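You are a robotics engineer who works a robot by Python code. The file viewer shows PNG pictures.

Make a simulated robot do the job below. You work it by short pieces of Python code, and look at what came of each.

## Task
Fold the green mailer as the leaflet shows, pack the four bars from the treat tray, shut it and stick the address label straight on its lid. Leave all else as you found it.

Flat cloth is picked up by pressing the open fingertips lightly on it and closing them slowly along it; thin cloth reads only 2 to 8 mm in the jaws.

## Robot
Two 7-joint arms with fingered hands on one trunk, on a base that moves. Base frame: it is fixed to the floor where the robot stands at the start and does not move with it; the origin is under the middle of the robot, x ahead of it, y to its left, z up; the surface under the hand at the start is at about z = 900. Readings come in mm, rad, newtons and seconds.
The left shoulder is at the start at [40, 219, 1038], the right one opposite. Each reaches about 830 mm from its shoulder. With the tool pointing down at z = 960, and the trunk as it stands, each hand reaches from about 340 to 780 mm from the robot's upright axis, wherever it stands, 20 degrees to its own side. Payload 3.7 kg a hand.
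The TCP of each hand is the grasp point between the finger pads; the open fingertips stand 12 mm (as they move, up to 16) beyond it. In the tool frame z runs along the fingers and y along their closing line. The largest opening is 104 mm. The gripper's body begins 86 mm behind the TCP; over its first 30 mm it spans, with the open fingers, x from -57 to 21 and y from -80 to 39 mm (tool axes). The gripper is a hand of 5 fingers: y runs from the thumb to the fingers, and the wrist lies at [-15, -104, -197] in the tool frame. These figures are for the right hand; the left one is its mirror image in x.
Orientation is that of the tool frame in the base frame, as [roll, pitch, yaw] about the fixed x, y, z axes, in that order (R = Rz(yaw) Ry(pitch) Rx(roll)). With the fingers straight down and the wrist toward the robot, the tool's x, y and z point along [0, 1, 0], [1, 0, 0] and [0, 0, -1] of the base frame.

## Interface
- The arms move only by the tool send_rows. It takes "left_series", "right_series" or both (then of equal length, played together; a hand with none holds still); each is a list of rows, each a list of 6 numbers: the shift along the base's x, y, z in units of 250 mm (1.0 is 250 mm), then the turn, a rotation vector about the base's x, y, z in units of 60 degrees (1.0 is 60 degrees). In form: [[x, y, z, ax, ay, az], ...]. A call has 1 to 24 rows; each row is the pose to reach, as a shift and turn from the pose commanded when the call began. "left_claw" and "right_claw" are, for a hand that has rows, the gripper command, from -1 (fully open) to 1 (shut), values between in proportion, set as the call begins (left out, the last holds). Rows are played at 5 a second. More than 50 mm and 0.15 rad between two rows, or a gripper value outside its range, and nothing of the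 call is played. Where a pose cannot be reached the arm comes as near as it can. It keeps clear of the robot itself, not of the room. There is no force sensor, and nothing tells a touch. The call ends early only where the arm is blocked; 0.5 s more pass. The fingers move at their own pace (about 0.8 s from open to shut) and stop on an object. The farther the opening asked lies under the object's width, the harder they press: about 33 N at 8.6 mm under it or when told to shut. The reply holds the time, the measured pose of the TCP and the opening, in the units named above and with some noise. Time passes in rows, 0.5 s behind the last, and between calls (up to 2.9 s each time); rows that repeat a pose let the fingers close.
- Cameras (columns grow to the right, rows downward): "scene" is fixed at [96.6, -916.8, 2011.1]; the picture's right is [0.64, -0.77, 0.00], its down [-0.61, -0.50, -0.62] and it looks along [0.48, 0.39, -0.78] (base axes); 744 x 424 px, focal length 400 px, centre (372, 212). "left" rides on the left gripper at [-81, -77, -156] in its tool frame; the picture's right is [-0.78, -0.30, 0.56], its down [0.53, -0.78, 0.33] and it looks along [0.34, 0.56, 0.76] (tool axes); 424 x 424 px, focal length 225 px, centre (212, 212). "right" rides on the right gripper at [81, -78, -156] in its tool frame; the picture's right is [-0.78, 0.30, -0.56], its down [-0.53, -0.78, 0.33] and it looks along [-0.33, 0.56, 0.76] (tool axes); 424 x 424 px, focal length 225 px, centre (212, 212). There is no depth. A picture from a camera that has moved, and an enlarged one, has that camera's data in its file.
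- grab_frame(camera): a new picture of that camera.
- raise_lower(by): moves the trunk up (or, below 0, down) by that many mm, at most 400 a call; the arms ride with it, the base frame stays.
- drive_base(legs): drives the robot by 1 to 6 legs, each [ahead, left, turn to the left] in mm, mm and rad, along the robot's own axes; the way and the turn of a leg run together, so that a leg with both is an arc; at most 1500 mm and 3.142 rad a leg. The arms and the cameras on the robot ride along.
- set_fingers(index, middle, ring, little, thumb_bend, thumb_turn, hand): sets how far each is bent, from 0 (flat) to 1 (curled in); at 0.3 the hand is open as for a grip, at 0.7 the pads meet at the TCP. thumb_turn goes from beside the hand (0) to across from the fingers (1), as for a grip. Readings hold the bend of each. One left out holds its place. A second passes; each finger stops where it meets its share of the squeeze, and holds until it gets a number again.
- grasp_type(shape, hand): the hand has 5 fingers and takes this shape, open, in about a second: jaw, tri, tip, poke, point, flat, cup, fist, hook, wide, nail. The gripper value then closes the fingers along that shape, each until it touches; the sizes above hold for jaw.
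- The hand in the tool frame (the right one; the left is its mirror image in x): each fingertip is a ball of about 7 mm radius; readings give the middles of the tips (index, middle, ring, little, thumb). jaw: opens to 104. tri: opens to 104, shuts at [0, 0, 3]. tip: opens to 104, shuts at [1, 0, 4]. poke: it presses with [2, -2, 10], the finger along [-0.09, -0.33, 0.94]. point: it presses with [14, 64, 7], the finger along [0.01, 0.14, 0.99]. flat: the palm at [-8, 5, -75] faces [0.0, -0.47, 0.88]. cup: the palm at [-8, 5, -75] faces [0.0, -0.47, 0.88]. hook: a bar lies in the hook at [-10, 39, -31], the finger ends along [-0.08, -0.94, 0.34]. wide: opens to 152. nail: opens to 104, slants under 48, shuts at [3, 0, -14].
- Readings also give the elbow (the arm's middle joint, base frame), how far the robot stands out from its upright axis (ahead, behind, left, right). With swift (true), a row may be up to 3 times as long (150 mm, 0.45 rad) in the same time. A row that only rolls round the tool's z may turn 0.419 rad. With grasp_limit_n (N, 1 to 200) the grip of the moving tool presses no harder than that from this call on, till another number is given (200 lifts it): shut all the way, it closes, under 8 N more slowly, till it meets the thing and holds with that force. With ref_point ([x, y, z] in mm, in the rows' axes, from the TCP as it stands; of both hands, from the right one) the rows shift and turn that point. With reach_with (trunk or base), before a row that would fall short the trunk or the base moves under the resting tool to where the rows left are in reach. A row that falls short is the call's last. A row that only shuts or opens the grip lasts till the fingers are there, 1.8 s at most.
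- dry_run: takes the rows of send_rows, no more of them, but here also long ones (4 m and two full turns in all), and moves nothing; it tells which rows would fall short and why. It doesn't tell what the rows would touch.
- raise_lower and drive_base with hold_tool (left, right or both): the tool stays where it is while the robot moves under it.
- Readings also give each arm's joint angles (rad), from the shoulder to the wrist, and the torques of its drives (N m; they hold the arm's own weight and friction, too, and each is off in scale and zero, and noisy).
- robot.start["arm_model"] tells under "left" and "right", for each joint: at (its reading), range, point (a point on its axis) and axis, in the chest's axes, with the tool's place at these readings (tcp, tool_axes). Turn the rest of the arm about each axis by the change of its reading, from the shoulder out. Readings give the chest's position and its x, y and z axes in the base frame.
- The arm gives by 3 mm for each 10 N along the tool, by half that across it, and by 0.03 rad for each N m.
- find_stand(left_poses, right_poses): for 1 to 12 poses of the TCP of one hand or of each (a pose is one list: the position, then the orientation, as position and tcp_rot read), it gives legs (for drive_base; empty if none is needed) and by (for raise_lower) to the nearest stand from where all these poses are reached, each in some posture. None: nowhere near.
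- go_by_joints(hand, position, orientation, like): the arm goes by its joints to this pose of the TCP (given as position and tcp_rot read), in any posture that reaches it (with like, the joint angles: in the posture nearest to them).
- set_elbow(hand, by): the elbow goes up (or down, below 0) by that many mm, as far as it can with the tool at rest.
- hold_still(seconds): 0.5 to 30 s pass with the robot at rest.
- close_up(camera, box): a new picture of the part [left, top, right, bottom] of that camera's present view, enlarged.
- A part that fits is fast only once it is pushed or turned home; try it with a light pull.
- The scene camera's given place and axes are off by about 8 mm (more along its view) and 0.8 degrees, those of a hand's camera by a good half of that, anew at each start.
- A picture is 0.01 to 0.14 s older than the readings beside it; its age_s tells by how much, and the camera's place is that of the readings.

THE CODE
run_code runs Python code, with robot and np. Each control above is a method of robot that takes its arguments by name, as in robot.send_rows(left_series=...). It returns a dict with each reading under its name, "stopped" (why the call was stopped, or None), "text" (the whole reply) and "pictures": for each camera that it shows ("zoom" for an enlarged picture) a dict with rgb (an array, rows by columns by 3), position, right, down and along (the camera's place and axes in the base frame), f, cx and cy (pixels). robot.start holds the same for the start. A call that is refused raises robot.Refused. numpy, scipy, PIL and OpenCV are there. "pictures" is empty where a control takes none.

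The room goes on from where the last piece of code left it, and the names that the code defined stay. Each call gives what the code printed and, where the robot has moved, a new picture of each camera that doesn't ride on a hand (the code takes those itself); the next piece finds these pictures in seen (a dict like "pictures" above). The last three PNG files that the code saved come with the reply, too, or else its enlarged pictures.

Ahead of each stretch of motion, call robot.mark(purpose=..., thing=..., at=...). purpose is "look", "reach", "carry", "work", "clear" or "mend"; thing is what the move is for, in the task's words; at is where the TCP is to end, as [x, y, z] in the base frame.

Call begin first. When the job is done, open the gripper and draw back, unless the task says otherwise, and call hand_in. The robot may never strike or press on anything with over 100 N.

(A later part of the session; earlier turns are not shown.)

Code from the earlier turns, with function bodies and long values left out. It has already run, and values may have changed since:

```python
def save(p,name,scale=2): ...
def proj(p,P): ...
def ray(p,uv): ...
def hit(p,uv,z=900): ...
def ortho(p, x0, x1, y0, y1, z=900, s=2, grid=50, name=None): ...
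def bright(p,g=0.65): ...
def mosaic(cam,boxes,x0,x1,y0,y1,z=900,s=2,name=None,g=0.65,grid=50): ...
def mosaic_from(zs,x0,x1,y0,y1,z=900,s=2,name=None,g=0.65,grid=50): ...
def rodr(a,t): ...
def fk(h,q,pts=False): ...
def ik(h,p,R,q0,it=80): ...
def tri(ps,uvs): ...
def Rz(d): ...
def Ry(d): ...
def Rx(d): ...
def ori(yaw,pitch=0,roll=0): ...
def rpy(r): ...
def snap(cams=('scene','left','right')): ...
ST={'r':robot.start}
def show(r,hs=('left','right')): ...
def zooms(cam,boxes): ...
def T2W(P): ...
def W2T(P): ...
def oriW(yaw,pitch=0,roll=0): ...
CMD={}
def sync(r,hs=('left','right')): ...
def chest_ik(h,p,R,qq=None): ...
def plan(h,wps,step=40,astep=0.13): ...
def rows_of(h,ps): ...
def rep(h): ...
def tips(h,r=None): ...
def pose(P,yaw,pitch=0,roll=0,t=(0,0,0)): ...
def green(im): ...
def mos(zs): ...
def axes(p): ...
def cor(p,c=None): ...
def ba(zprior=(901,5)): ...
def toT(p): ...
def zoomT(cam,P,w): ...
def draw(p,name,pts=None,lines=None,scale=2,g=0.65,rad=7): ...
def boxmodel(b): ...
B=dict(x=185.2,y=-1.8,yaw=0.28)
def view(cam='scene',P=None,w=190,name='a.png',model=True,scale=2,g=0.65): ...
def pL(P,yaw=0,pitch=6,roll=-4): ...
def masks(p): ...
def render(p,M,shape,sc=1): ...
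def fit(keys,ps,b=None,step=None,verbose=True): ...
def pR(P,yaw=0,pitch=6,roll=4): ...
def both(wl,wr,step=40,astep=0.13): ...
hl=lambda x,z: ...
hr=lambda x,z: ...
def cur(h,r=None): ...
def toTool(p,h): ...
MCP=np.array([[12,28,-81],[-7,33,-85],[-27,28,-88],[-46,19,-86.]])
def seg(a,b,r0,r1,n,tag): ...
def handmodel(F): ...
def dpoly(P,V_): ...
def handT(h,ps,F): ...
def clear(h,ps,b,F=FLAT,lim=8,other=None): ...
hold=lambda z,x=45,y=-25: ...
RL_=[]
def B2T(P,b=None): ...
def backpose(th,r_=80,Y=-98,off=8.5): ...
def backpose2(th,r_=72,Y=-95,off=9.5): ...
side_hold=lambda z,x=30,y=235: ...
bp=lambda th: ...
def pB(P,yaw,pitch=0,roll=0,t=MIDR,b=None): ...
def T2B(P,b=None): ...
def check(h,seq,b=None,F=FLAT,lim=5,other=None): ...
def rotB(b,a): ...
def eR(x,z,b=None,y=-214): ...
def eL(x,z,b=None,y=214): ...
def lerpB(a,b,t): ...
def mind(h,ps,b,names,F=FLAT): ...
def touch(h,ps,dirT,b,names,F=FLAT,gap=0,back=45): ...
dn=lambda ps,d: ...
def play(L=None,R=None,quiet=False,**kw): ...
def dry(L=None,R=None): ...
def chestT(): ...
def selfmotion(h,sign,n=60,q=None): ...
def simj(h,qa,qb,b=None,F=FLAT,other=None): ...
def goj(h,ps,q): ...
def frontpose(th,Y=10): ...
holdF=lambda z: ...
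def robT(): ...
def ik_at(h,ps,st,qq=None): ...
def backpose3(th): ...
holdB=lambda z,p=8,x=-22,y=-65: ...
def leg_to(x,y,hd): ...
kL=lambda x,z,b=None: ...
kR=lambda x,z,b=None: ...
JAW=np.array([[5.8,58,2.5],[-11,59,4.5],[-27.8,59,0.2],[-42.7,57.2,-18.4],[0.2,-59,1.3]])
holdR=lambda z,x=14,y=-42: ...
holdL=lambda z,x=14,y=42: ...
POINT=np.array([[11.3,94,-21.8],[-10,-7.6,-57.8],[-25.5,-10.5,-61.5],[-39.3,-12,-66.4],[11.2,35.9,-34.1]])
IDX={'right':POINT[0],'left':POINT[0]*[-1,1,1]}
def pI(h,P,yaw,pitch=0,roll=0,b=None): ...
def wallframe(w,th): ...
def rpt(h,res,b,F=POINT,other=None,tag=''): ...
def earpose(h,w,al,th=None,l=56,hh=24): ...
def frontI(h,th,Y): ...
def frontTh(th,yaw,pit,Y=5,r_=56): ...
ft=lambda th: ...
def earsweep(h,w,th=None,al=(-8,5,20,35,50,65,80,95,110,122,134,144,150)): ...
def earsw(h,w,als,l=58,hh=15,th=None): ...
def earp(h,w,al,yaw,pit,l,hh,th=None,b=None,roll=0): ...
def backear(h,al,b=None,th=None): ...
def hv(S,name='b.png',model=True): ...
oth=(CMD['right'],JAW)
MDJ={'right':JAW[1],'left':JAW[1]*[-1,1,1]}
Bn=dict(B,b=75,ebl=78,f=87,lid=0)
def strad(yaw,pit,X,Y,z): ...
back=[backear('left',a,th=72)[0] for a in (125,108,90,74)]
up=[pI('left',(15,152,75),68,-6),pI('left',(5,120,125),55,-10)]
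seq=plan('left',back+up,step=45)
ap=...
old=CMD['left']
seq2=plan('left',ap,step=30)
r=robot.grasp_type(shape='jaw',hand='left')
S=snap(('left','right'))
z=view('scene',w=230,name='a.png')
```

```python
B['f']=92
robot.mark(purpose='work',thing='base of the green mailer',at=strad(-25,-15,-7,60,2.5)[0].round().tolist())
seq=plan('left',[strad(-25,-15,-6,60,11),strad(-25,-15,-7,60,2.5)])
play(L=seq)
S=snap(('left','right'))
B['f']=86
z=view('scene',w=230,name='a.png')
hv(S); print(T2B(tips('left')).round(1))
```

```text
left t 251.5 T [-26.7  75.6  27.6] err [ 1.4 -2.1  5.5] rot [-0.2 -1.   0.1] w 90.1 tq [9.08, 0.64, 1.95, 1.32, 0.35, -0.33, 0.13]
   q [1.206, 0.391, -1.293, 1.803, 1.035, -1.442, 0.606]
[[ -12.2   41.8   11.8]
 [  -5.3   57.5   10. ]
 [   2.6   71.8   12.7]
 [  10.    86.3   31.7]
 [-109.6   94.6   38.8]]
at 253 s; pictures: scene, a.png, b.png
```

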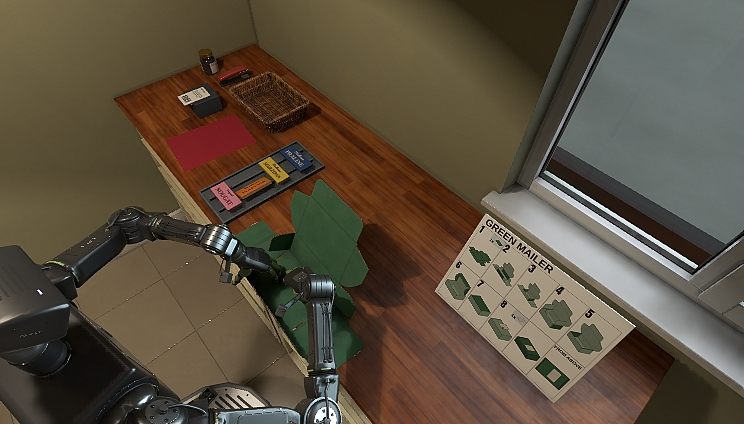

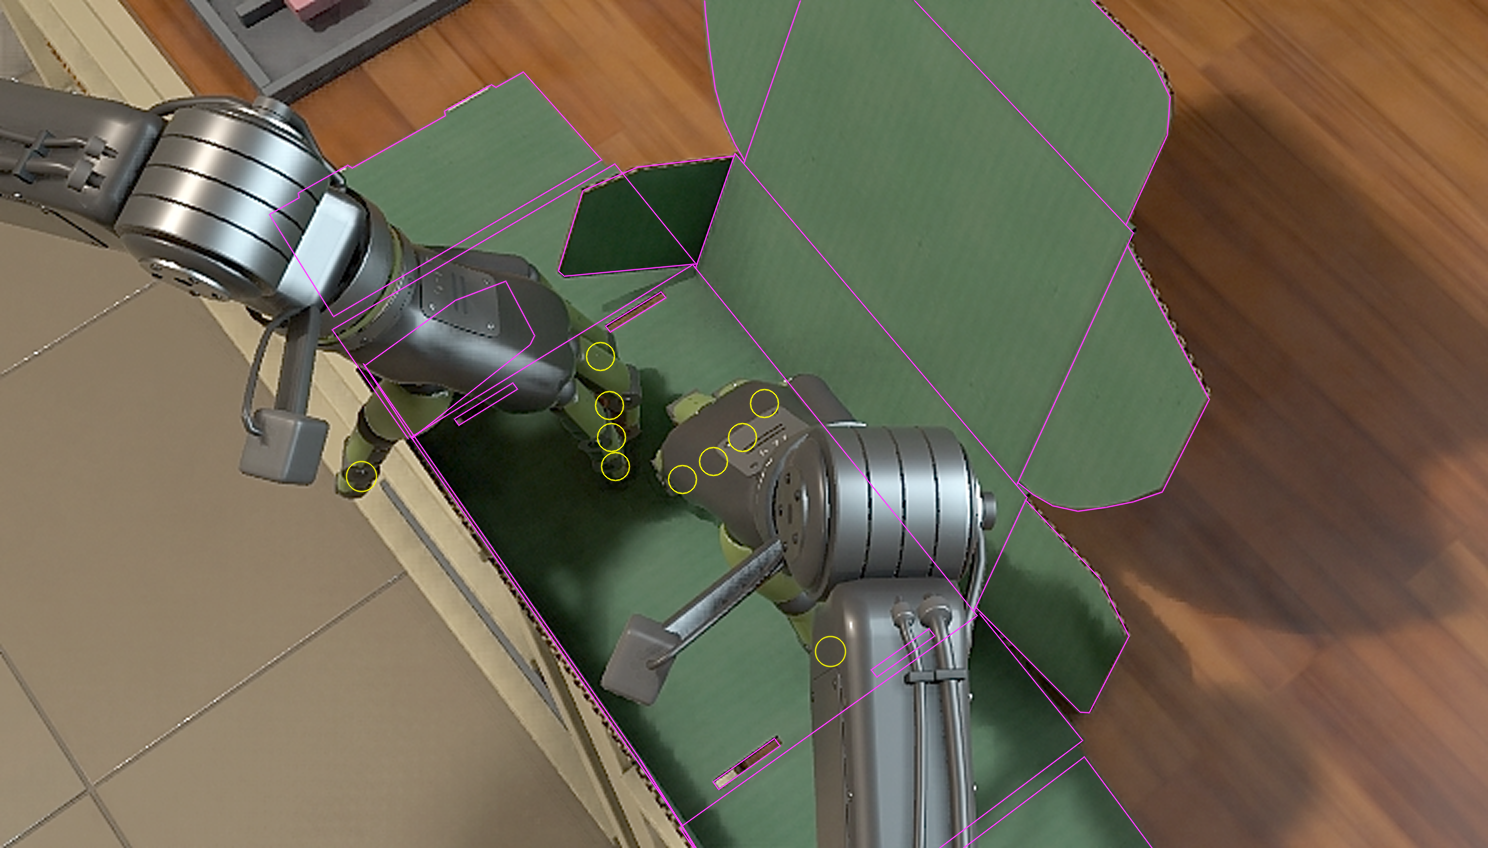

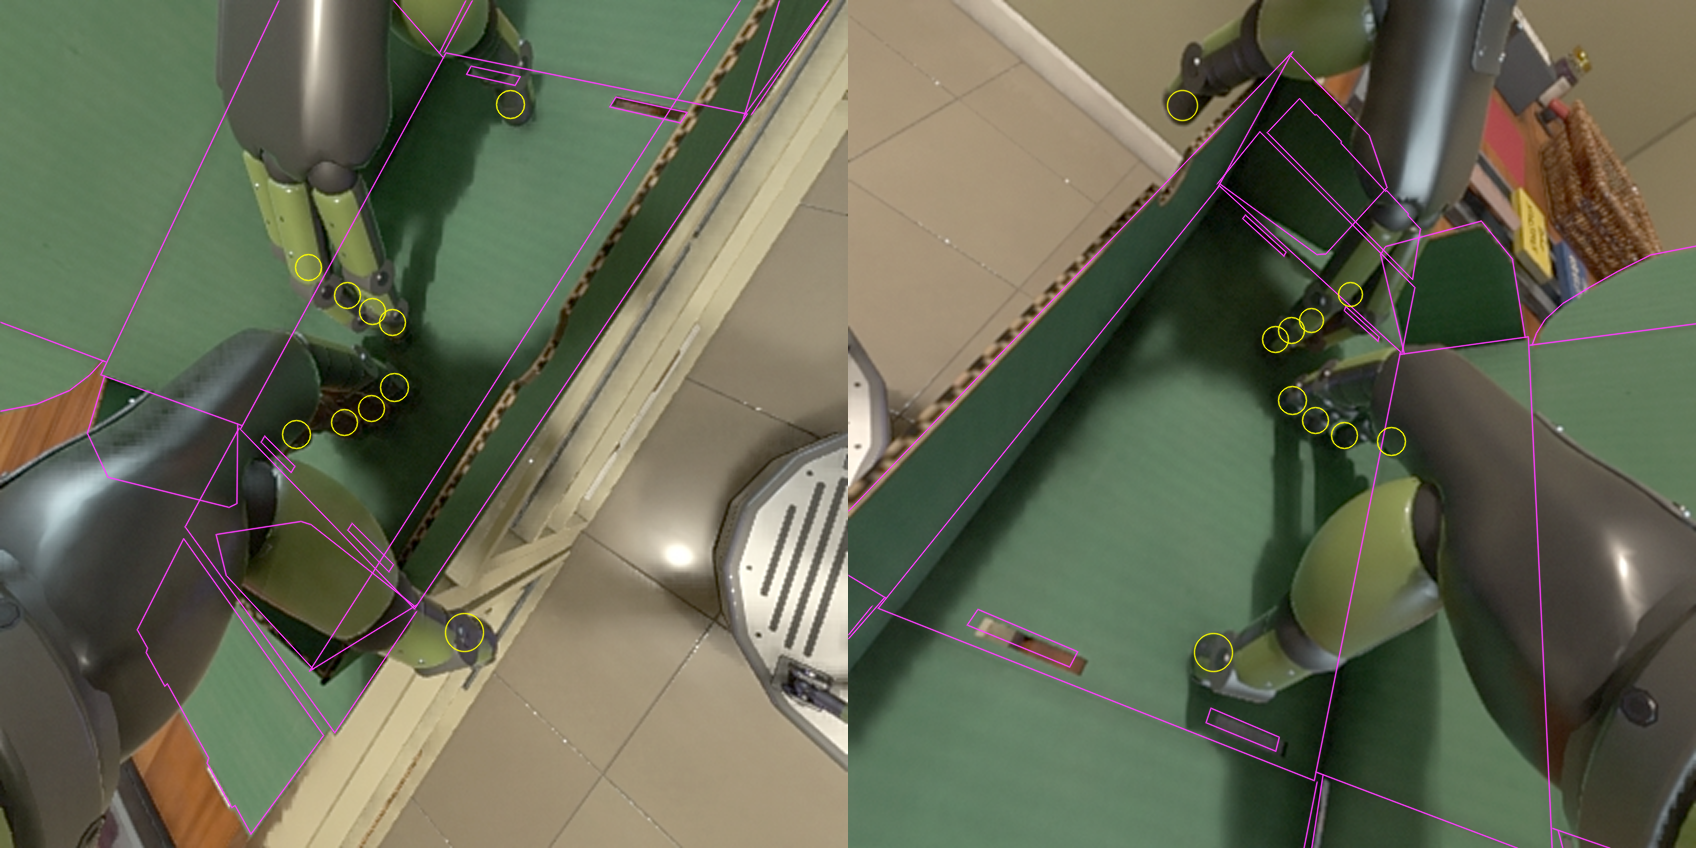

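```python
B['f']=84.5
othL=(CMD['left'],JAW)
def frontear(h,al,b=None,th=None):
    yaw=np.interp(al,[0,60,90,150],[50,70,85,102]); pit=np.interp(al,[0,90,150],[0,-6,-12])
    return earp(h,'f',al,yaw,pit,57,np.interp(al,[0,80],[26,20]),b=b,th=th)
alf=[-4,10,25,40,55,70,85,100,113,124,133,141]
resf=[frontear('right',a) for a in alf]
for a,r_ in zip(alf,resf):
    rpt('right',r_,dict(B,efr=a),other=othL,tag=str(a)); print('     tip',T2B(W2T(r_[0][0]+r_[0][1]@IDX['right'])).round(1))
als=[-7,6,20,35,50,65,80,95,110,121,131,140]
resb=[backear('right',a,b=dict(B,efr=82)) for a in als]
for a,r_ in zip(als,resb):
    rpt('right',r_,dict(B,ebr=a,efr=82),other=othL,tag=str(a)); print('     tip',T2B(W2T(r_[0][0]+r_[0][1]@IDX['right'])).round(1))
```

```text
-4 efr:index 0.5 {} q4 2.51 q6 -0.35 
     tip [ -93.4 -176.6   26.5]
10 efr:index 0.5 {} q4 2.43 q6 -0.31 
     tip [ -79.4 -177.8   27.1]
25 efr:index 0.5 {} q4 2.33 q6 -0.38 
     tip [ -64.6 -175.3   27.4]
40 efr:index 0.5 {} q4 2.24 q6 -0.56 
     tip [ -50.8 -169.1   27.6]
55 efr:index 0.5 {} q4 2.15 q6 -0.79 
     tip [ -39.2 -159.5   27.6]
70 efr:index 0.5 {} q4 2.05 q6 -1.01 
     tip [ -30.4 -147.3   27.3]
85 efr:index 0.5 {} q4 1.95 q6 -1.19 
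     tip [ -25.1 -133.2   27.1]
100 efr:index 0.5 {} q4 1.89 q6 -1.31 
     tip [ -23.7 -118.3   27.2]
113 efr:index 0.5 {} q4 1.86 q6 -1.38 
     tip [ -25.6 -105.4   27. ]
124 efr:index 0.5 {} q4 1.84 q6 -1.43 
     tip [-29.4 -95.1  26.7]
133 efr:index 0.5 {} q4 1.83 q6 -1.46 
     tip [-34.  -87.3  26.2]
141 efr:index 0.5 {} q4 1.83 q6 -1.49 
     tip [-39.  -81.   25.7]
-7 ebr:index -20.2 {'table': ('index', 7.4)} q4 1.49 q6 -1.14 
     tip [ 125.6 -179.3   14.4]
6 ebr:index -12.5 {} q4 1.56 q6 -1.14 
     tip [ 105.1 -183.6   21.8]
20 ebr:index -6.9 {} q4 1.62 q6 -1.16 
     tip [  85.6 -181.7   28.5]
35 ebr:index -2.0 {} q4 1.68 q6 -1.18 
     tip [  67.6 -173.8   34.3]
50 ebr:index 0.5 {} q4 1.72 q6 -1.21 
     tip [  53.3 -163.7   38.4]
65 ebr:index 0.5 {} q4 1.79 q6 -1.22 
     tip [  43.2 -152.1   40.4]
80 ebr:index 0.5 {} q4 1.84 q6 -1.23 
     tip [  36.2 -138.3   40.9]
95 ebr:index 0.5 {} q4 1.87 q6 -1.26 
     tip [  33.7 -123.2   42.1]
110 ebr:index 0.5 {} q4 1.90 q6 -1.30 
     tip [  34.8 -108.    41.6]
121 ebr:index 0.5 {} q4 1.91 q6 -1.33 
     tip [ 37.9 -97.3  40.1]
131 ebr:index 0.5 {} q4 1.90 q6 -1.36 
     tip [ 42.2 -88.3  37.9]
140 ebr:index 0.5 {} q4 1.89 q6 -1.38 
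     tip [ 47.2 -81.   35.4]
at 253 s; pictures: none, as the robot has not moved
```

```python
def frontear(h,al,b=None,th=None):
    yaw=np.interp(al,[0,60,90,150],[76,80,88,102]); pit=np.interp(al,[0,90,150],[-6,-6,-12])
    return earp(h,'f',al,yaw,pit,57,np.interp(al,[0,80],[26,20]),b=b,th=th)
resf=[frontear('right',a) for a in alf]
for a,r_ in zip(alf,resf):
    rpt('right',r_,dict(B,efr=a),other=othL,tag=str(a))
lift=[holdR(40,12,-46),pB((-5,-85,112),84,0,0,(0,0,0)),pB((-55,-175,118),80,-3,0,(0,0,0))]
seq=plan('right',lift,step=45)
check('right',seq,F=JAW,lim=12,other=othL)
print('pointer there',clear('right',seq[-1],B,F=POINT,lim=20,other=othL))
old=CMD['right']; CMD['right']=seq[-1]
app=[pI('right',(-98,-172,115),77,-5),pI('right',(-110,-176,75),76,-6),pI('right',(-108,-177,35),76,-6)]
seq2=plan('right',app+[r_[0] for r_ in resf],step=45); CMD['right']=old
check('right',seq2[:len(seq2)-len(resf)],F=POINT,lim=12,other=othL)
print(len(seq),len(seq2)); dry(R=seq+seq2)
q=ST['r']['right_joint angles']
for ps in seq+seq2: q,e,er=chest_ik('right',*ps,qq=q); print(np.round(q,2),round(e))
```

```text
-4 efr:index 0.1 {} q4 2.24 q6 -0.67 
10 efr:index 0.5 {} q4 2.18 q6 -0.75 
25 efr:index 0.5 {} q4 2.12 q6 -0.86 
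40 efr:index 0.5 {} q4 2.06 q6 -0.97 
55 efr:index 0.5 {} q4 2.02 q6 -1.07 
70 efr:index 0.5 {} q4 1.96 q6 -1.17 
85 efr:index 0.5 {} q4 1.89 q6 -1.26 
100 efr:index 0.5 {} q4 1.85 q6 -1.34 
113 efr:index 0.5 {} q4 1.83 q6 -1.40 
124 efr:index 0.5 {} q4 1.82 q6 -1.44 
133 efr:index 0.5 {} q4 1.82 q6 -1.47 
141 efr:index 0.5 {} q4 1.82 q6 -1.49 
pointer there {}
6 17
every row is in reach
[ 0.87  0.71 -0.77  1.74  1.41 -1.33 -0.5 ] 0
[ 0.91  0.77 -0.73  1.82  1.45 -1.39 -0.42] 0
[ 0.95  0.83 -0.69  1.89  1.5  -1.45 -0.34] 0
[ 0.9   0.93 -0.64  1.98  1.54 -1.44 -0.31] 0
[ 0.84  1.05 -0.59  2.06  1.59 -1.43 -0.3 ] 0
[ 0.77  1.17 -0.53  2.13  1.66 -1.39 -0.31] 0
[ 0.64  1.35 -0.46  2.19  1.74 -1.28 -0.37] 0
[ 0.48  1.61 -0.43  2.24  1.88 -1.07 -0.49] 0
[ 0.44  1.88 -0.57  2.28  2.07 -0.85 -0.7 ] 0
[ 0.39  1.89 -0.68  2.32  1.97 -0.72 -0.68] 0
[ 0.31  1.81 -0.72  2.29  1.84 -0.65 -0.66] 0
[ 0.29  1.74 -0.68  2.24  1.81 -0.69 -0.65] 0
[ 0.3   1.69 -0.64  2.18  1.82 -0.77 -0.68] 0
[ 0.31  1.6  -0.59  2.12  1.79 -0.86 -0.69] 0
[ 0.34  1.5  -0.55  2.06  1.75 -0.97 -0.68] 0
[ 0.39  1.4  -0.53  2.02  1.7  -1.07 -0.67] 0
[ 0.46  1.29 -0.53  1.96  1.66 -1.19 -0.7 ] 0
[ 0.54  1.19 -0.56  1.89  1.63 -1.28 -0.75] 0
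[ 0.62  1.1  -0.59  1.85  1.59 -1.37 -0.78] 0
[ 0.68  1.04 -0.63  1.83  1.56 -1.43 -0.78] 0
[ 0.72  1.   -0.65  1.82  1.54 -1.47 -0.79] 0
[ 0.75  0.97 -0.67  1.82  1.52 -1.51 -0.79] 0
[ 0.77  0.94 -0.69  1.82  1.51 -1.53 -0.79] 0
at 256 s; pictures: scene
```

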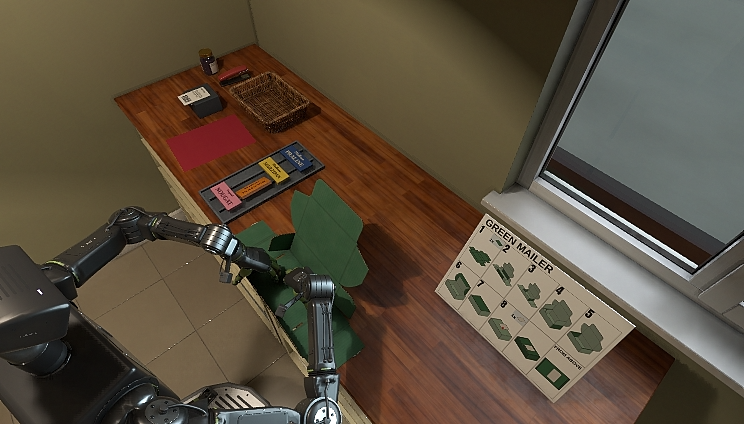

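```python
robot.mark(purpose='reach',thing='right front ear of the green mailer',at=seq2[len(seq2)-len(resf)][0].round().tolist())
play(R=seq)
r=robot.set_fingers(index=0,middle=1,ring=1,little=1,thumb_bend=1,thumb_turn=1,hand='right'); ST['r']=r
S=snap(('left',))
z=view('scene',w=230,name='c.png')
bb=dict(B); fit(['x','y','yaw','b'],[z],b=bb)
if abs(bb['x']-B['x'])<3 and abs(bb['y']-B['y'])<3 and ST['ok']:
    robot.mark(purpose='work',thing='right front ear of the green mailer',at=seq2[-1][0].round().tolist())
    play(R=seq2)
    B['efr']=138
S=snap(('left','right'))
z=view('scene',w=230,name='a.png')
hv(S); print(T2B(tips('right')).round(1))
```

```text
right t 258.0 T [ -32.2 -170.2  116. ] err [-1.3  0.7 -2. ] rot [-0.3 -0.2 -0. ] w 101.0 tq [9.63, 5.53, 6.02, 0.07, 0.21, 0.68, 0.0]
   q [0.759, 1.183, -0.52, 2.152, 1.651, -1.384, -0.3]
fit 1915 {'x': 30.7, 'y': 1.2, 'yaw': -2.1, 'tilt': 0, 'b': 63.6, 'dr': 0, 'lid': 0, 'f': 84.5, 'ebl': 78, 'ebr': -7, 'efl': 84, 'efr': -2.6}
right t 263.9 T [  11.6 -171.1   20.6] err [-1.2  0.7 -1.8] rot [ 0.2 -0.3 -0. ] w 43.3 tq [11.84, 4.3, 6.2, 1.96, 0.49, 0.29, 0.05]
   q [0.812, 0.986, -0.766, 1.848, 1.541, -1.471, -0.782]
[[ -38.8  -81.2   22. ]
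 [  -3.3 -167.5   79.3]
 [  10.7 -167.2   84. ]
 [  22.2 -164.8   88.8]
 [ -30.3 -134.2   46.5]]
at 265 s; pictures: scene, c.png, a.png, b.png
```

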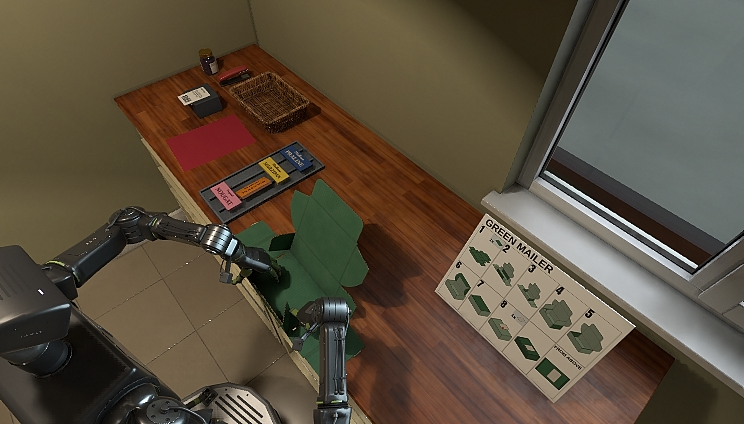

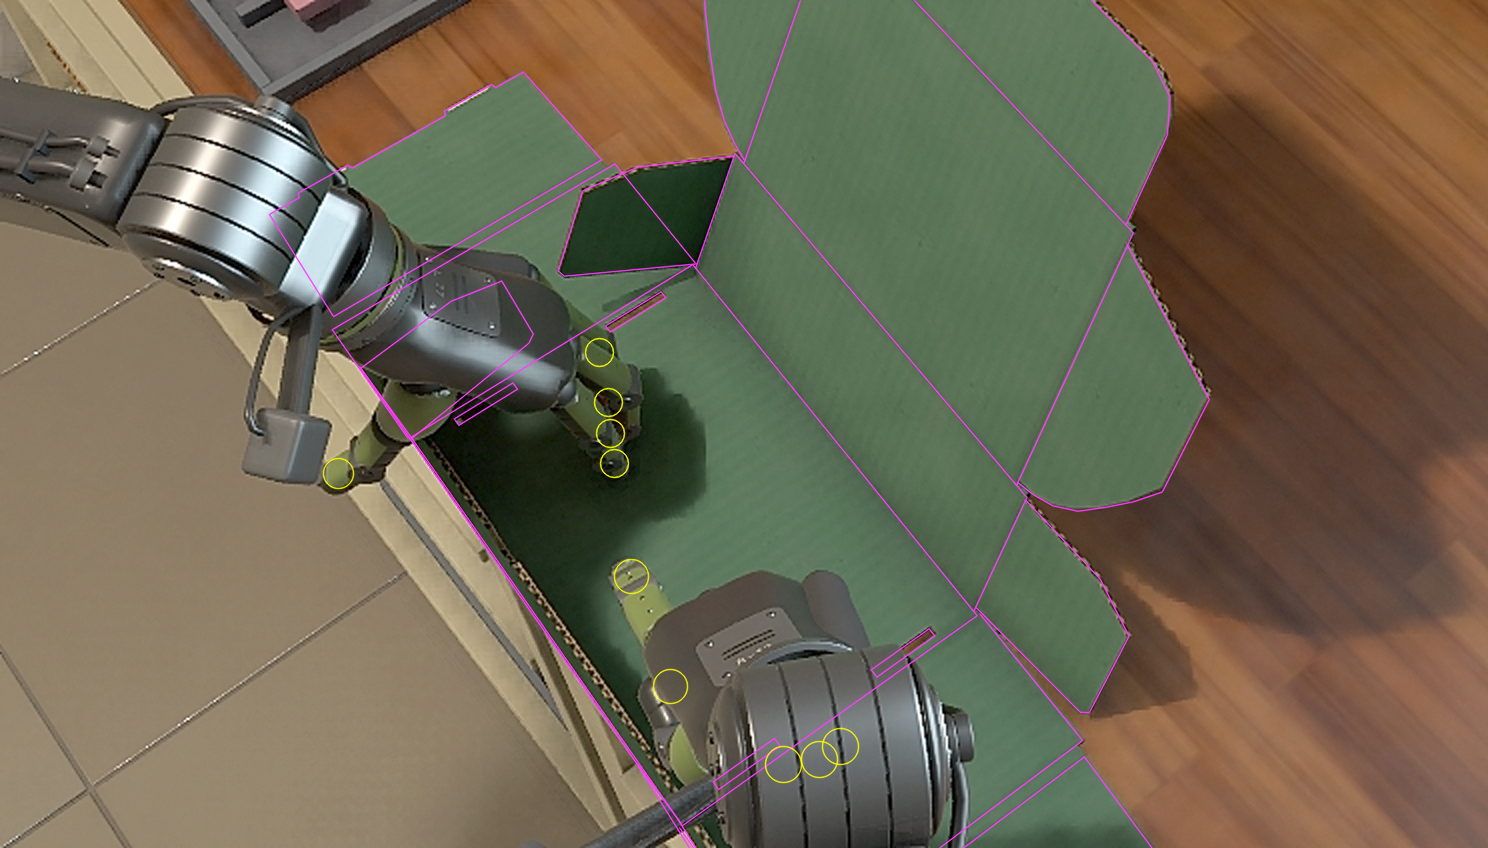

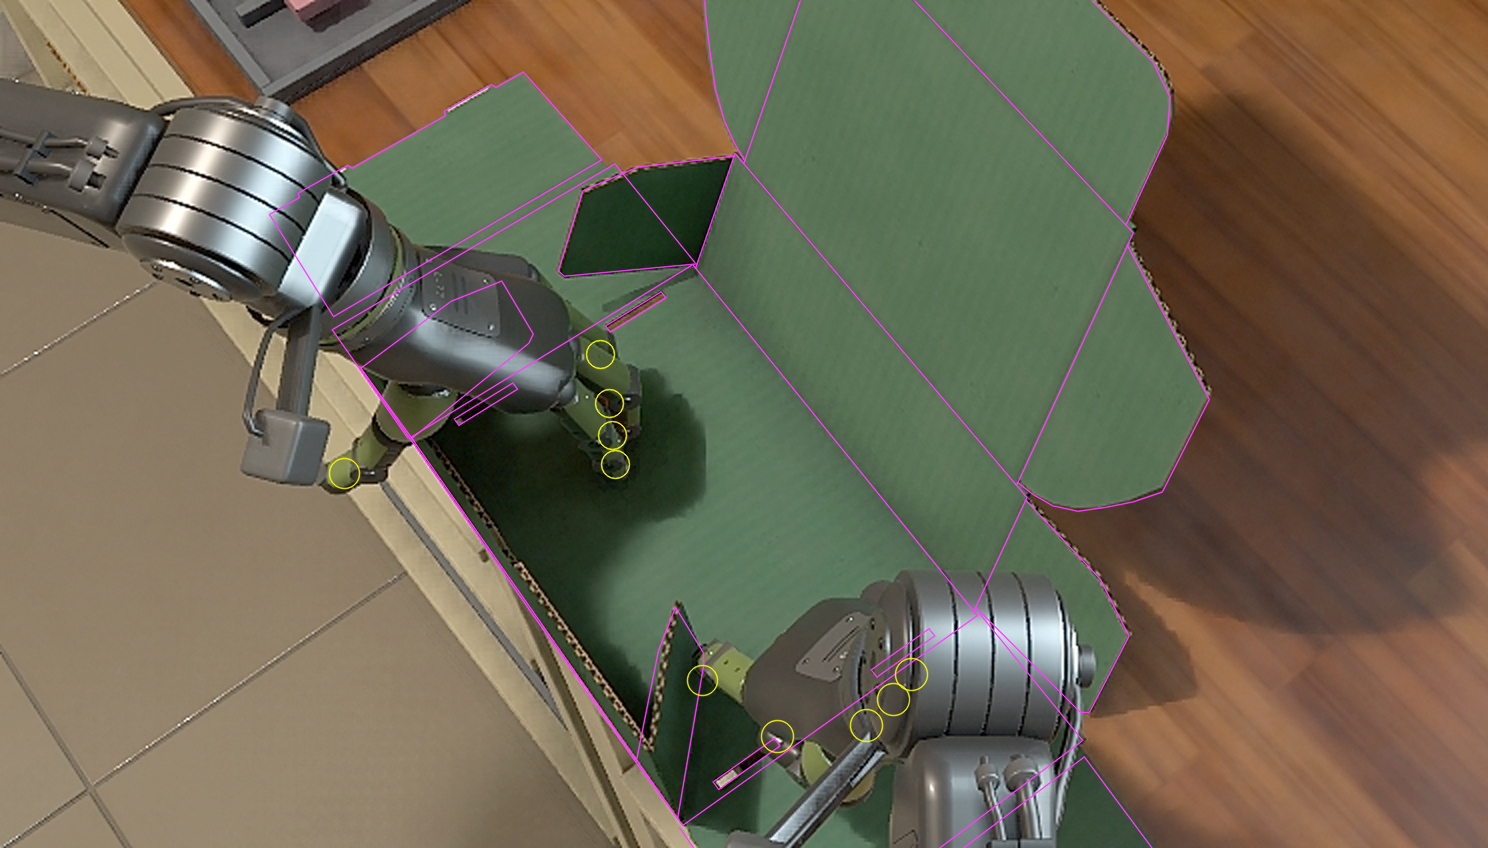

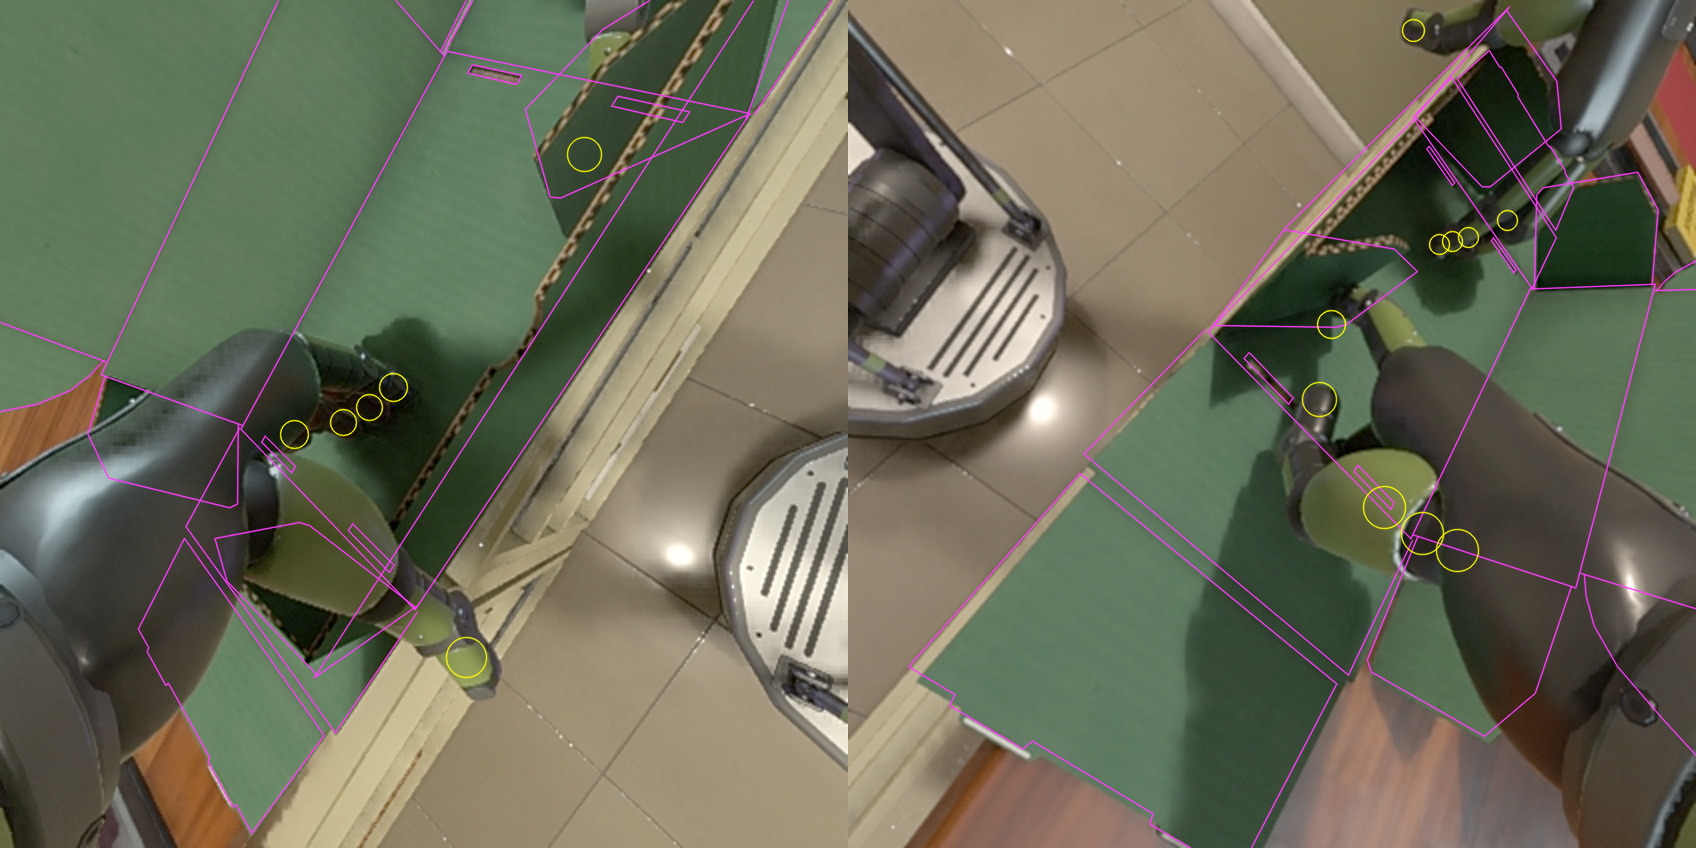

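```python
B.update(f=89,efr=83)
back=[frontear('right',a)[0] for a in (125,108,92,76)]
app=[pI('right',(0,-175,32),76,-2),pI('right',(60,-207,34),66,0),pI('right',(115,-213,27),61,0),pI('right',(136,-200,22),61,0)]
als=[-7,6,20,35,50,65,80,95,110,121,131,140]
def backear(h,al,b=None,th=None):
    yaw=np.interp(al,[-7,20,50,90,140],[66,70,74,74,66]); pit=np.interp(al,[0,90,150],[0,-6,-12])
    return earp(h,'b',al,yaw,pit,np.interp(al,[-7,35],[63,58]),np.interp(al,[-7,35,80],[38,26,18]),b=b,th=th)
resb=[backear('right',a) for a in als]
for a,r_ in zip(als,resb):
    rpt('right',r_,dict(B,ebr=a),other=othL,tag=str(a))
seq=plan('right',back+app+[r_[0] for r_ in resb],step=45)
check('right',seq[4:len(seq)-len(resb)],F=POINT,lim=8,other=othL); print(len(seq))
ok=dry(R=seq)
```

```text
-7 ebr:index -19.2 {} q4 1.46 q6 -1.16 
6 ebr:index -11.8 {} q4 1.53 q6 -1.16 
20 ebr:index -6.3 {} q4 1.60 q6 -1.17 
35 ebr:index -1.7 {} q4 1.67 q6 -1.18 
50 ebr:index 0.5 {} q4 1.72 q6 -1.21 
65 ebr:index 0.5 {} q4 1.77 q6 -1.22 
80 ebr:index 0.5 {} q4 1.82 q6 -1.23 
95 ebr:index 0.5 {} q4 1.85 q6 -1.26 
110 ebr:index 0.5 {} q4 1.88 q6 -1.30 
121 ebr:index 0.5 {} q4 1.89 q6 -1.32 
131 ebr:index 0.5 {} q4 1.88 q6 -1.35 
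140 ebr:index 0.5 {} q4 1.87 q6 -1.37 
23
every row is in reach
at 265 s; pictures: scene
```

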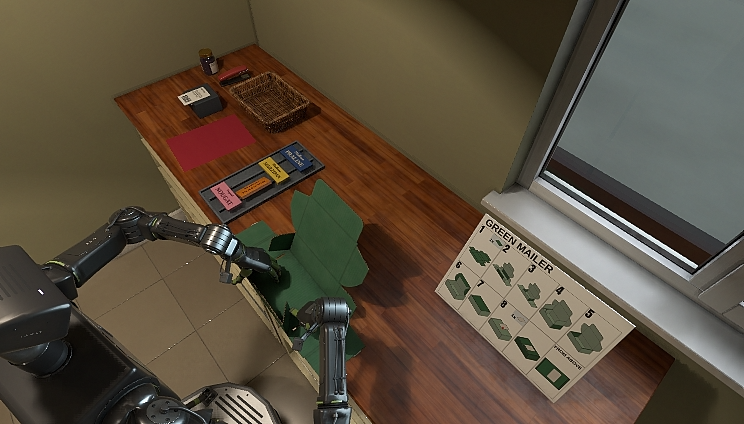

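```python
robot.mark(purpose='work',thing='right back ear of the green mailer',at=seq[-1][0].round().tolist())
play(R=seq)
B['ebr']=138
S=snap(('left','right'))
z=view('scene',w=230,name='a.png')
fit(['x','y','yaw','b'],[z])
z=view('scene',w=230,name='a.png')
hv(S); print(T2B(tips('right')).round(1))
```

```text
right t 270.1 T [  42.8 -171.9   32.1] err [-0.5  0.7 -1.7] rot [ 0.  -0.2  0.1] w 41.8 tq [11.08, 5.11, 6.83, 2.57, -0.08, 0.71, 0.1]
   q [0.803, 1.005, -0.733, 1.888, 1.328, -1.375, -0.192]
fit 1376 {'x': 31.4, 'y': 0.9, 'yaw': -2.1, 'tilt': 0, 'b': 70.7, 'dr': 0, 'lid': 0, 'f': 89, 'ebl': 78, 'ebr': 138, 'efl': 84, 'efr': 83}
[[  51.   -86.9   32.6]
 [  28.7 -172.7   90.8]
 [  40.6 -180.3   95.4]
 [  51.4 -184.6  100.3]
 [  25.  -129.9   58.1]]
at 270 s; pictures: scene, a.png, b.png
```

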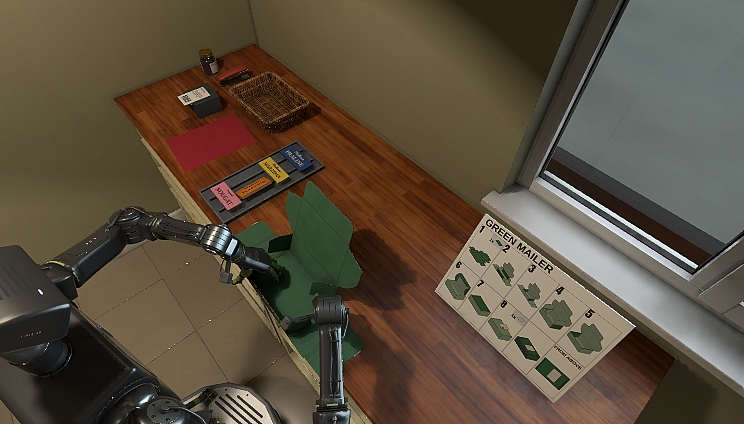

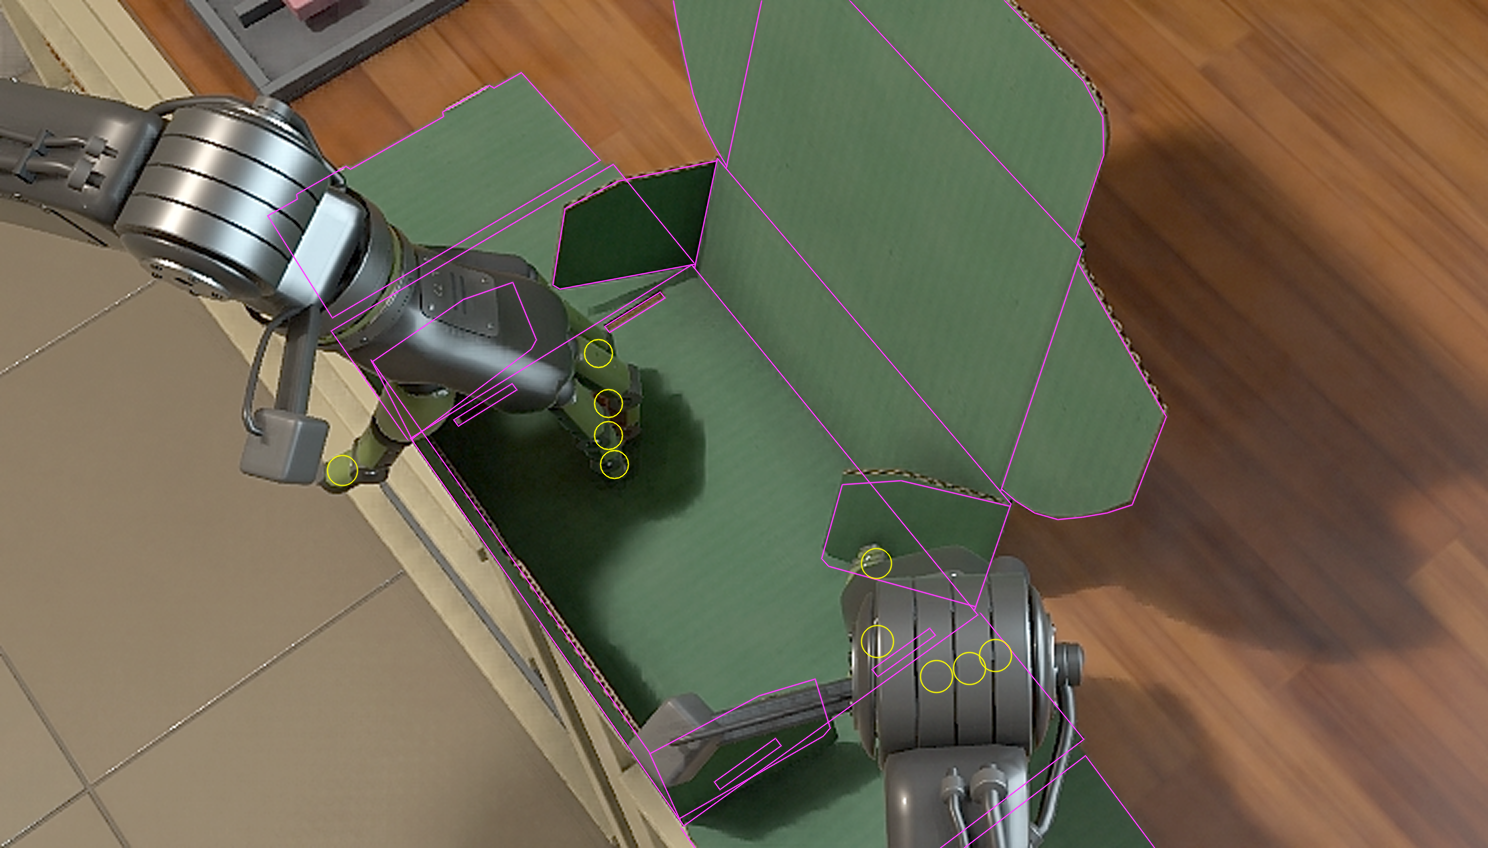

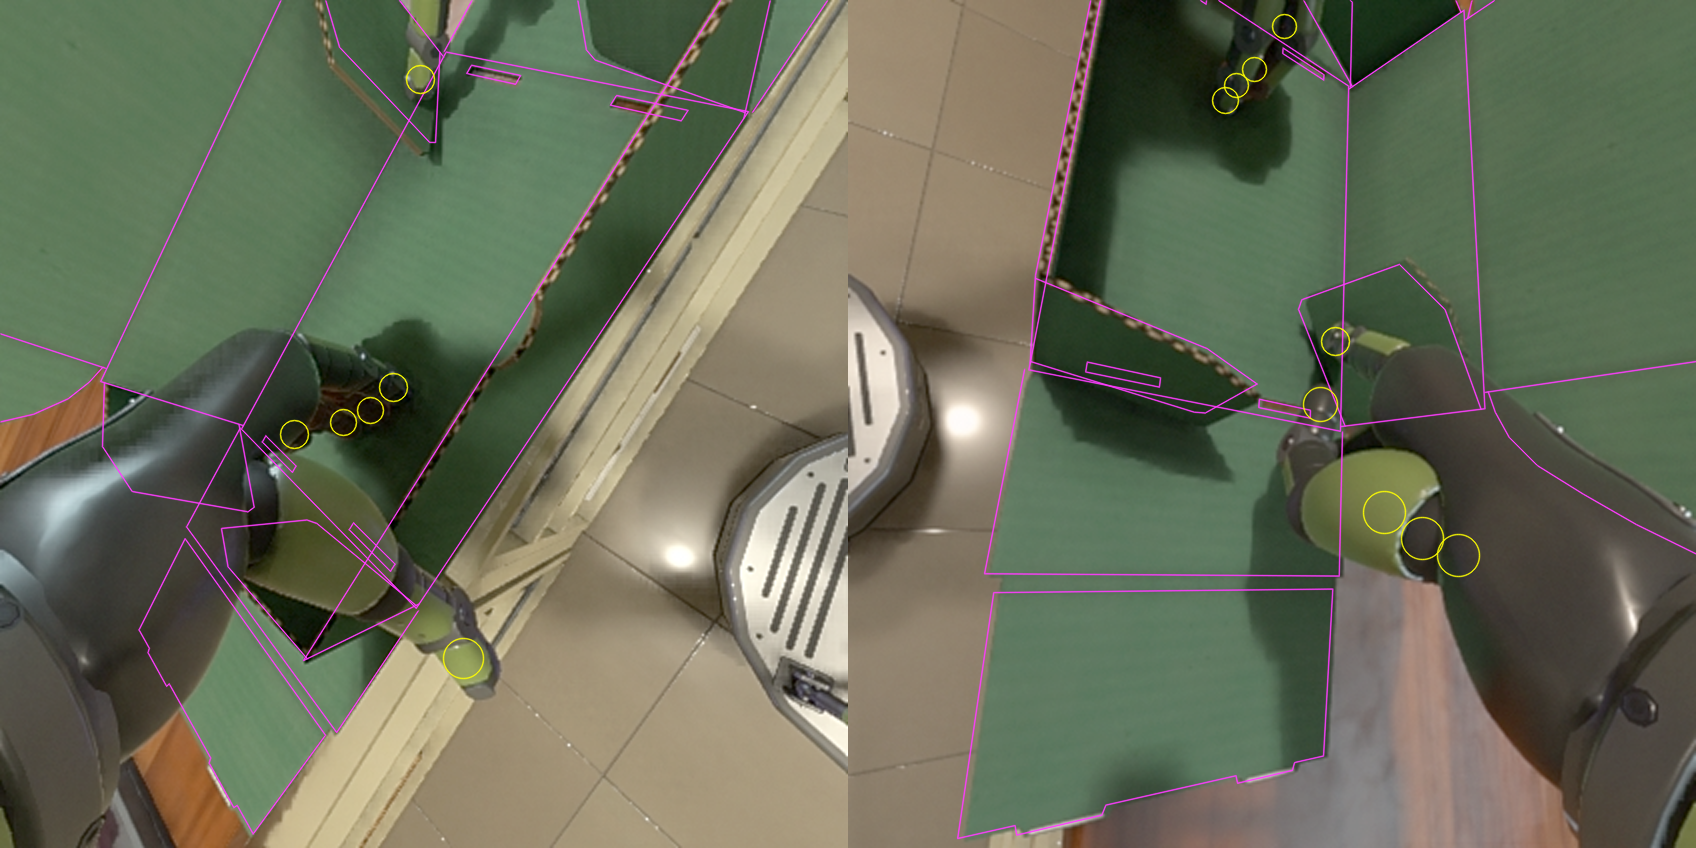

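```python
CF=np.array([[6,39,6.5],[-10,-7.6,-57.8],[-25.5,-10.5,-61.5],[-39.3,-12,-66.4],[0,-38,5.]])
def cpose(X,Y,Z,yaw=0,pit=-5.6,roll=87,t=CF[0]): return pB((X,Y,Z),yaw,pit,roll,t)
Bc=dict(B,b=90,f=90,efr=80,ebr=84)
for yaw in (-15,0,15):
  for roll in (87,75):
    ps=cpose(39,-112,83,yaw,roll=roll); q,e,er=chest_ik('right',*ps)
    print(yaw,roll,np.round(q,2),round(e,1),clear('right',ps,Bc,F=CF,lim=20,other=othL))
back=[backear('right',a,th=66)[0] for a in (125,108,92,76)]
path=back+[pI('right',(28,-165,75),66,-2,10),pB((15,-200,105),30,-3,50,(0,0,0)),cpose(70,-150,105),cpose(82,-112,103)]
seq=plan('right',path,step=45)
q=ST['r']['right_joint angles']
for ps in seq: q,e,er=chest_ik('right',*ps,qq=q); print(np.round(q,2),round(e),clear('right',ps,dict(B,b=63,ebr=84,efr=80),F=POINT,lim=8))
dry(R=seq)
```

```text
-15 87 [ 0.04  1.19 -0.68  2.2   2.21  0.48  0.36] 0.0 {'f': ('thumb', 10.4), 'efr': ('thumb', 1.5), 'ebr': ('index', 0.9)}
-15 75 [-0.23  0.69 -0.01  2.28  0.57 -0.59  1.63] 0.0 {'f': ('thumb', 16.8), 'efr': ('thumb', 8.5), 'ebr': ('index', 3.5)}
0 87 [-0.19  0.99 -0.18  2.03  2.21 -0.18  0.28] 0.1 {'efr': ('thumb', 1.0), 'ebr': ('index', 0.7)}
0 75 [ 0.39  1.39 -0.9   2.11  1.98  0.1   0.68] 0.2 {'efr': ('thumb', 4.0), 'ebr': ('index', 3.2)}
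15 87 [-0.02  0.97 -0.2   1.81  2.4  -0.61  0.11] 0.0 {'efr': ('thumb', 2.3), 'ebr': ('index', 0.5)}
15 75 [ 0.04  1.1  -0.25  1.88  2.18 -0.56  0.3 ] 0.1 {'efr': ('thumb', 3.3), 'ebr': ('index', 3.0), 'dr': ('index', 19.2)}
[ 0.77  1.06 -0.71  1.89  1.39 -1.34 -0.28] 0 {'ebr': ('index', 0.3)}
[ 0.72  1.12 -0.67  1.88  1.47 -1.29 -0.4 ] 0 {'ebr': ('index', -7.5)}
[ 0.68  1.16 -0.65  1.84  1.55 -1.26 -0.52] 0 {'ebr': ('index', -7.6)}
[ 0.65  1.19 -0.63  1.81  1.6  -1.23 -0.6 ] 0 {}
[ 0.61  1.26 -0.59  1.81  1.71 -1.21 -0.55] 0 {}
[ 0.57  1.33 -0.55  1.82  1.82 -1.19 -0.51] 0 {}
[ 0.57  1.31 -0.55  1.79  1.87 -1.19 -0.44] 0 {}
[ 0.57  1.31 -0.54  1.76  1.91 -1.18 -0.37] 0 {}
[ 0.57  1.3  -0.54  1.74  1.96 -1.16 -0.29] 0 {}
[ 0.56  1.3  -0.53  1.72  2.   -1.13 -0.22] 0 {}
[ 0.54  1.3  -0.52  1.72  2.04 -1.1  -0.14] 0 {}
[ 0.52  1.3  -0.52  1.72  2.09 -1.05 -0.06] 0 {}
[ 0.5   1.31 -0.51  1.72  2.13 -1.    0.01] 0 {}
[ 0.47  1.32 -0.51  1.73  2.17 -0.94  0.09] 0 {}
[ 0.38  1.35 -0.48  1.76  2.27 -0.82  0.08] 0 {}
[ 0.28  1.36 -0.45  1.78  2.38 -0.71  0.05] 0 {}
[ 0.18  1.36 -0.41  1.81  2.49 -0.6   0.  ] 0 {}
[ 0.07  1.34 -0.35  1.84  2.6  -0.49 -0.05] 0 {}
[-0.03  1.3  -0.28  1.87  2.69 -0.4  -0.09] 0 {'dr': ('index', 6.4)}
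[-0.1   1.23 -0.22  1.91  2.74 -0.32 -0.12] 0 {'dr': ('index', 5.7)}
[-0.15  1.15 -0.18  1.94  2.77 -0.24 -0.13] 0 {'dr': ('index', 7.1)}
[ 0.1   1.12 -0.43  1.93  2.72 -0.14 -0.08] 0 {'dr': ('index', -7.0)}
every row is in reach
at 270 s; pictures: scene
```

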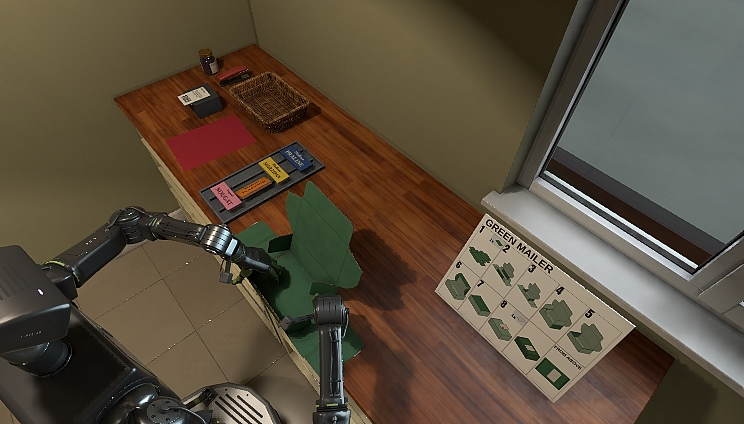

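```python
D={k:{} for k in range(5)}
for r in RL_+[ST['r']]:
    for h in ('left','right'):
        if h+'_bend' in r and h+'_fingertips' in r:
            for k in range(5):
                t=np.array(r[h+'_fingertips'][k])*([-1,1,1] if h=='left' else 1)
                key=(round(r[h+'_bend'][k],2),) if k<4 else (round(r[h+'_bend'][4],2),round(r[h+'_bend'][5],1))
                D[k].setdefault(key,[]).append(t)
for k in (0,1,4):
    print(k)
    for key in sorted(D[k]): print('  ',key,np.mean(D[k][key],0).round(1),len(D[k][key]))
print(MCP)
```

```text
0
   (0.0,) [ 11.8  97.  -25.7] 64
   (0.01,) [ 12.1  96.  -24.8] 2
   (0.03,) [ 10.   93.4 -19.6] 1
   (0.05,) [  4.5  89.8 -17.8] 2
   (0.31,) [ 5.9 58.8  1.8] 19
1
   (0.0,) [-10.7 106.3 -19.4] 45
   (0.01,) [-10.5 103.1 -15.6] 11
   (0.3,) [-11.   58.9   3.9] 17
   (0.31,) [-12.3  58.    4. ] 2
   (1.0,) [-10.3  -7.2 -57.7] 13
4
   (0.11, 1.0) [ -0.4 -64.8   0.1] 1
   (0.15, 1.0) [ -0.5 -62.7   0. ] 1
   (0.18, 1.0) [ -0.6 -62.7  -2.4] 2
   (0.21, 1.0) [  0.9 -63.   -0.7] 1
   (0.3, 1.0) [ -0.1 -59.5   2. ] 2
   (0.32, 0.0) [ 40.1  57.2 -47.4] 8
   (0.33, 1.0) [ -0.1 -59.3   1.5] 1
   (0.36, 1.0) [  0.1 -58.    1.4] 2
   (0.38, 1.0) [  0.3 -57.4   0.8] 9
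   (0.7, 0.0) [ 40.7  57.1 -47.3] 42
   (0.71, 0.0) [ 38.6  57.4 -47. ] 4
   (0.72, 0.0) [ 38.3  57.4 -47.3] 1
   (0.74, 0.0) [ 29.5  59.3 -47.2] 1
   (1.0, 0.9) [ 10.1  36.2 -33.8] 13
[[ 12.  28. -81.]
 [ -7.  33. -85.]
 [-27.  28. -88.]
 [-46.  19. -86.]]
at 270 s; pictures: none, as the robot has not moved
```

```python
CF=np.array([[7,70,-3],[-10,-7.6,-57.8],[-25.5,-10.5,-61.5],[-39.3,-12,-66.4],[0,-9,3.]])
def cpose(X,Y,Z,yaw=15,pit=-5.6,roll=87): return pB((X,Y,Z),yaw,pit,roll,CF[0])
for X in (42,82):
    ps=cpose(X,-106,83 if X<50 else 93); q,e,er=chest_ik('right',*ps); print(np.round(q,2),clear('right',ps,Bc if X<50 else dict(Bc,b=62),F=CF,lim=20,other=othL)); print(T2B(W2T(CF@ps[1].T+ps[0])).round().tolist())
path=back+[pI('right',(28,-165,75),62,-3,14),cpose(55,-165,108)]
seq=plan('right',path,step=45)
q=ST['r']['right_joint angles']
for ps in seq[3:]: q,e,er=chest_ik('right',*ps,qq=q); print(np.round(q,2),round(e),clear('right',ps,dict(B,b=63,ebr=84,efr=80),F=POINT,lim=10))
ok=dry(R=seq)
```

```text
[-0.14  1.   -0.16  1.92  2.42 -0.53  0.09] {'efr': ('thumb', -0.2), 'ebr': ('index', 1.5)}
[[42.0, -106.0, 83.0], [-20.0, -180.0, 77.0], [-23.0, -186.0, 62.0], [-24.0, -192.0, 48.0], [-36.0, -121.0, 83.0]]
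[ 0.04  0.97 -0.22  1.8   2.35 -0.61  0.18] {'ebr': ('index', 0.6)}
[[82.0, -106.0, 93.0], [20.0, -180.0, 87.0], [17.0, -186.0, 72.0], [16.0, -192.0, 58.0], [4.0, -121.0, 93.0]]
[ 0.65  1.19 -0.63  1.81  1.6  -1.23 -0.6 ] 0 {'ebr': ('index', 8.1)}
[ 0.63  1.24 -0.61  1.81  1.68 -1.22 -0.53] 0 {}
[ 0.6   1.28 -0.58  1.82  1.76 -1.21 -0.47] 0 {}
[ 0.56  1.34 -0.56  1.83  1.84 -1.19 -0.41] 0 {}
[ 0.54  1.34 -0.55  1.79  1.93 -1.16 -0.39] 0 {}
[ 0.51  1.34 -0.53  1.76  2.02 -1.13 -0.37] 0 {}
[ 0.47  1.35 -0.52  1.73  2.12 -1.09 -0.35] 0 {}
[ 0.42  1.36 -0.51  1.71  2.22 -1.05 -0.33] 0 {}
[ 0.37  1.36 -0.5   1.7   2.32 -1.   -0.32] 0 {}
[ 0.31  1.37 -0.48  1.7   2.43 -0.95 -0.31] 0 {}
[ 0.24  1.38 -0.46  1.71  2.54 -0.89 -0.31] 0 {}
[ 0.17  1.39 -0.44  1.72  2.66 -0.83 -0.33] 0 {}
[ 0.09  1.39 -0.41  1.74  2.78 -0.78 -0.35] 0 {}
[-0.04  1.37 -0.3   1.77  2.86 -0.72 -0.34] 0 {}
[-0.18  1.3  -0.16  1.81  2.86 -0.68 -0.26] 0 {}
[-0.26  1.23 -0.07  1.85  2.86 -0.62 -0.2 ] 0 {}
every row is in reach
at 270 s; pictures: scene
```

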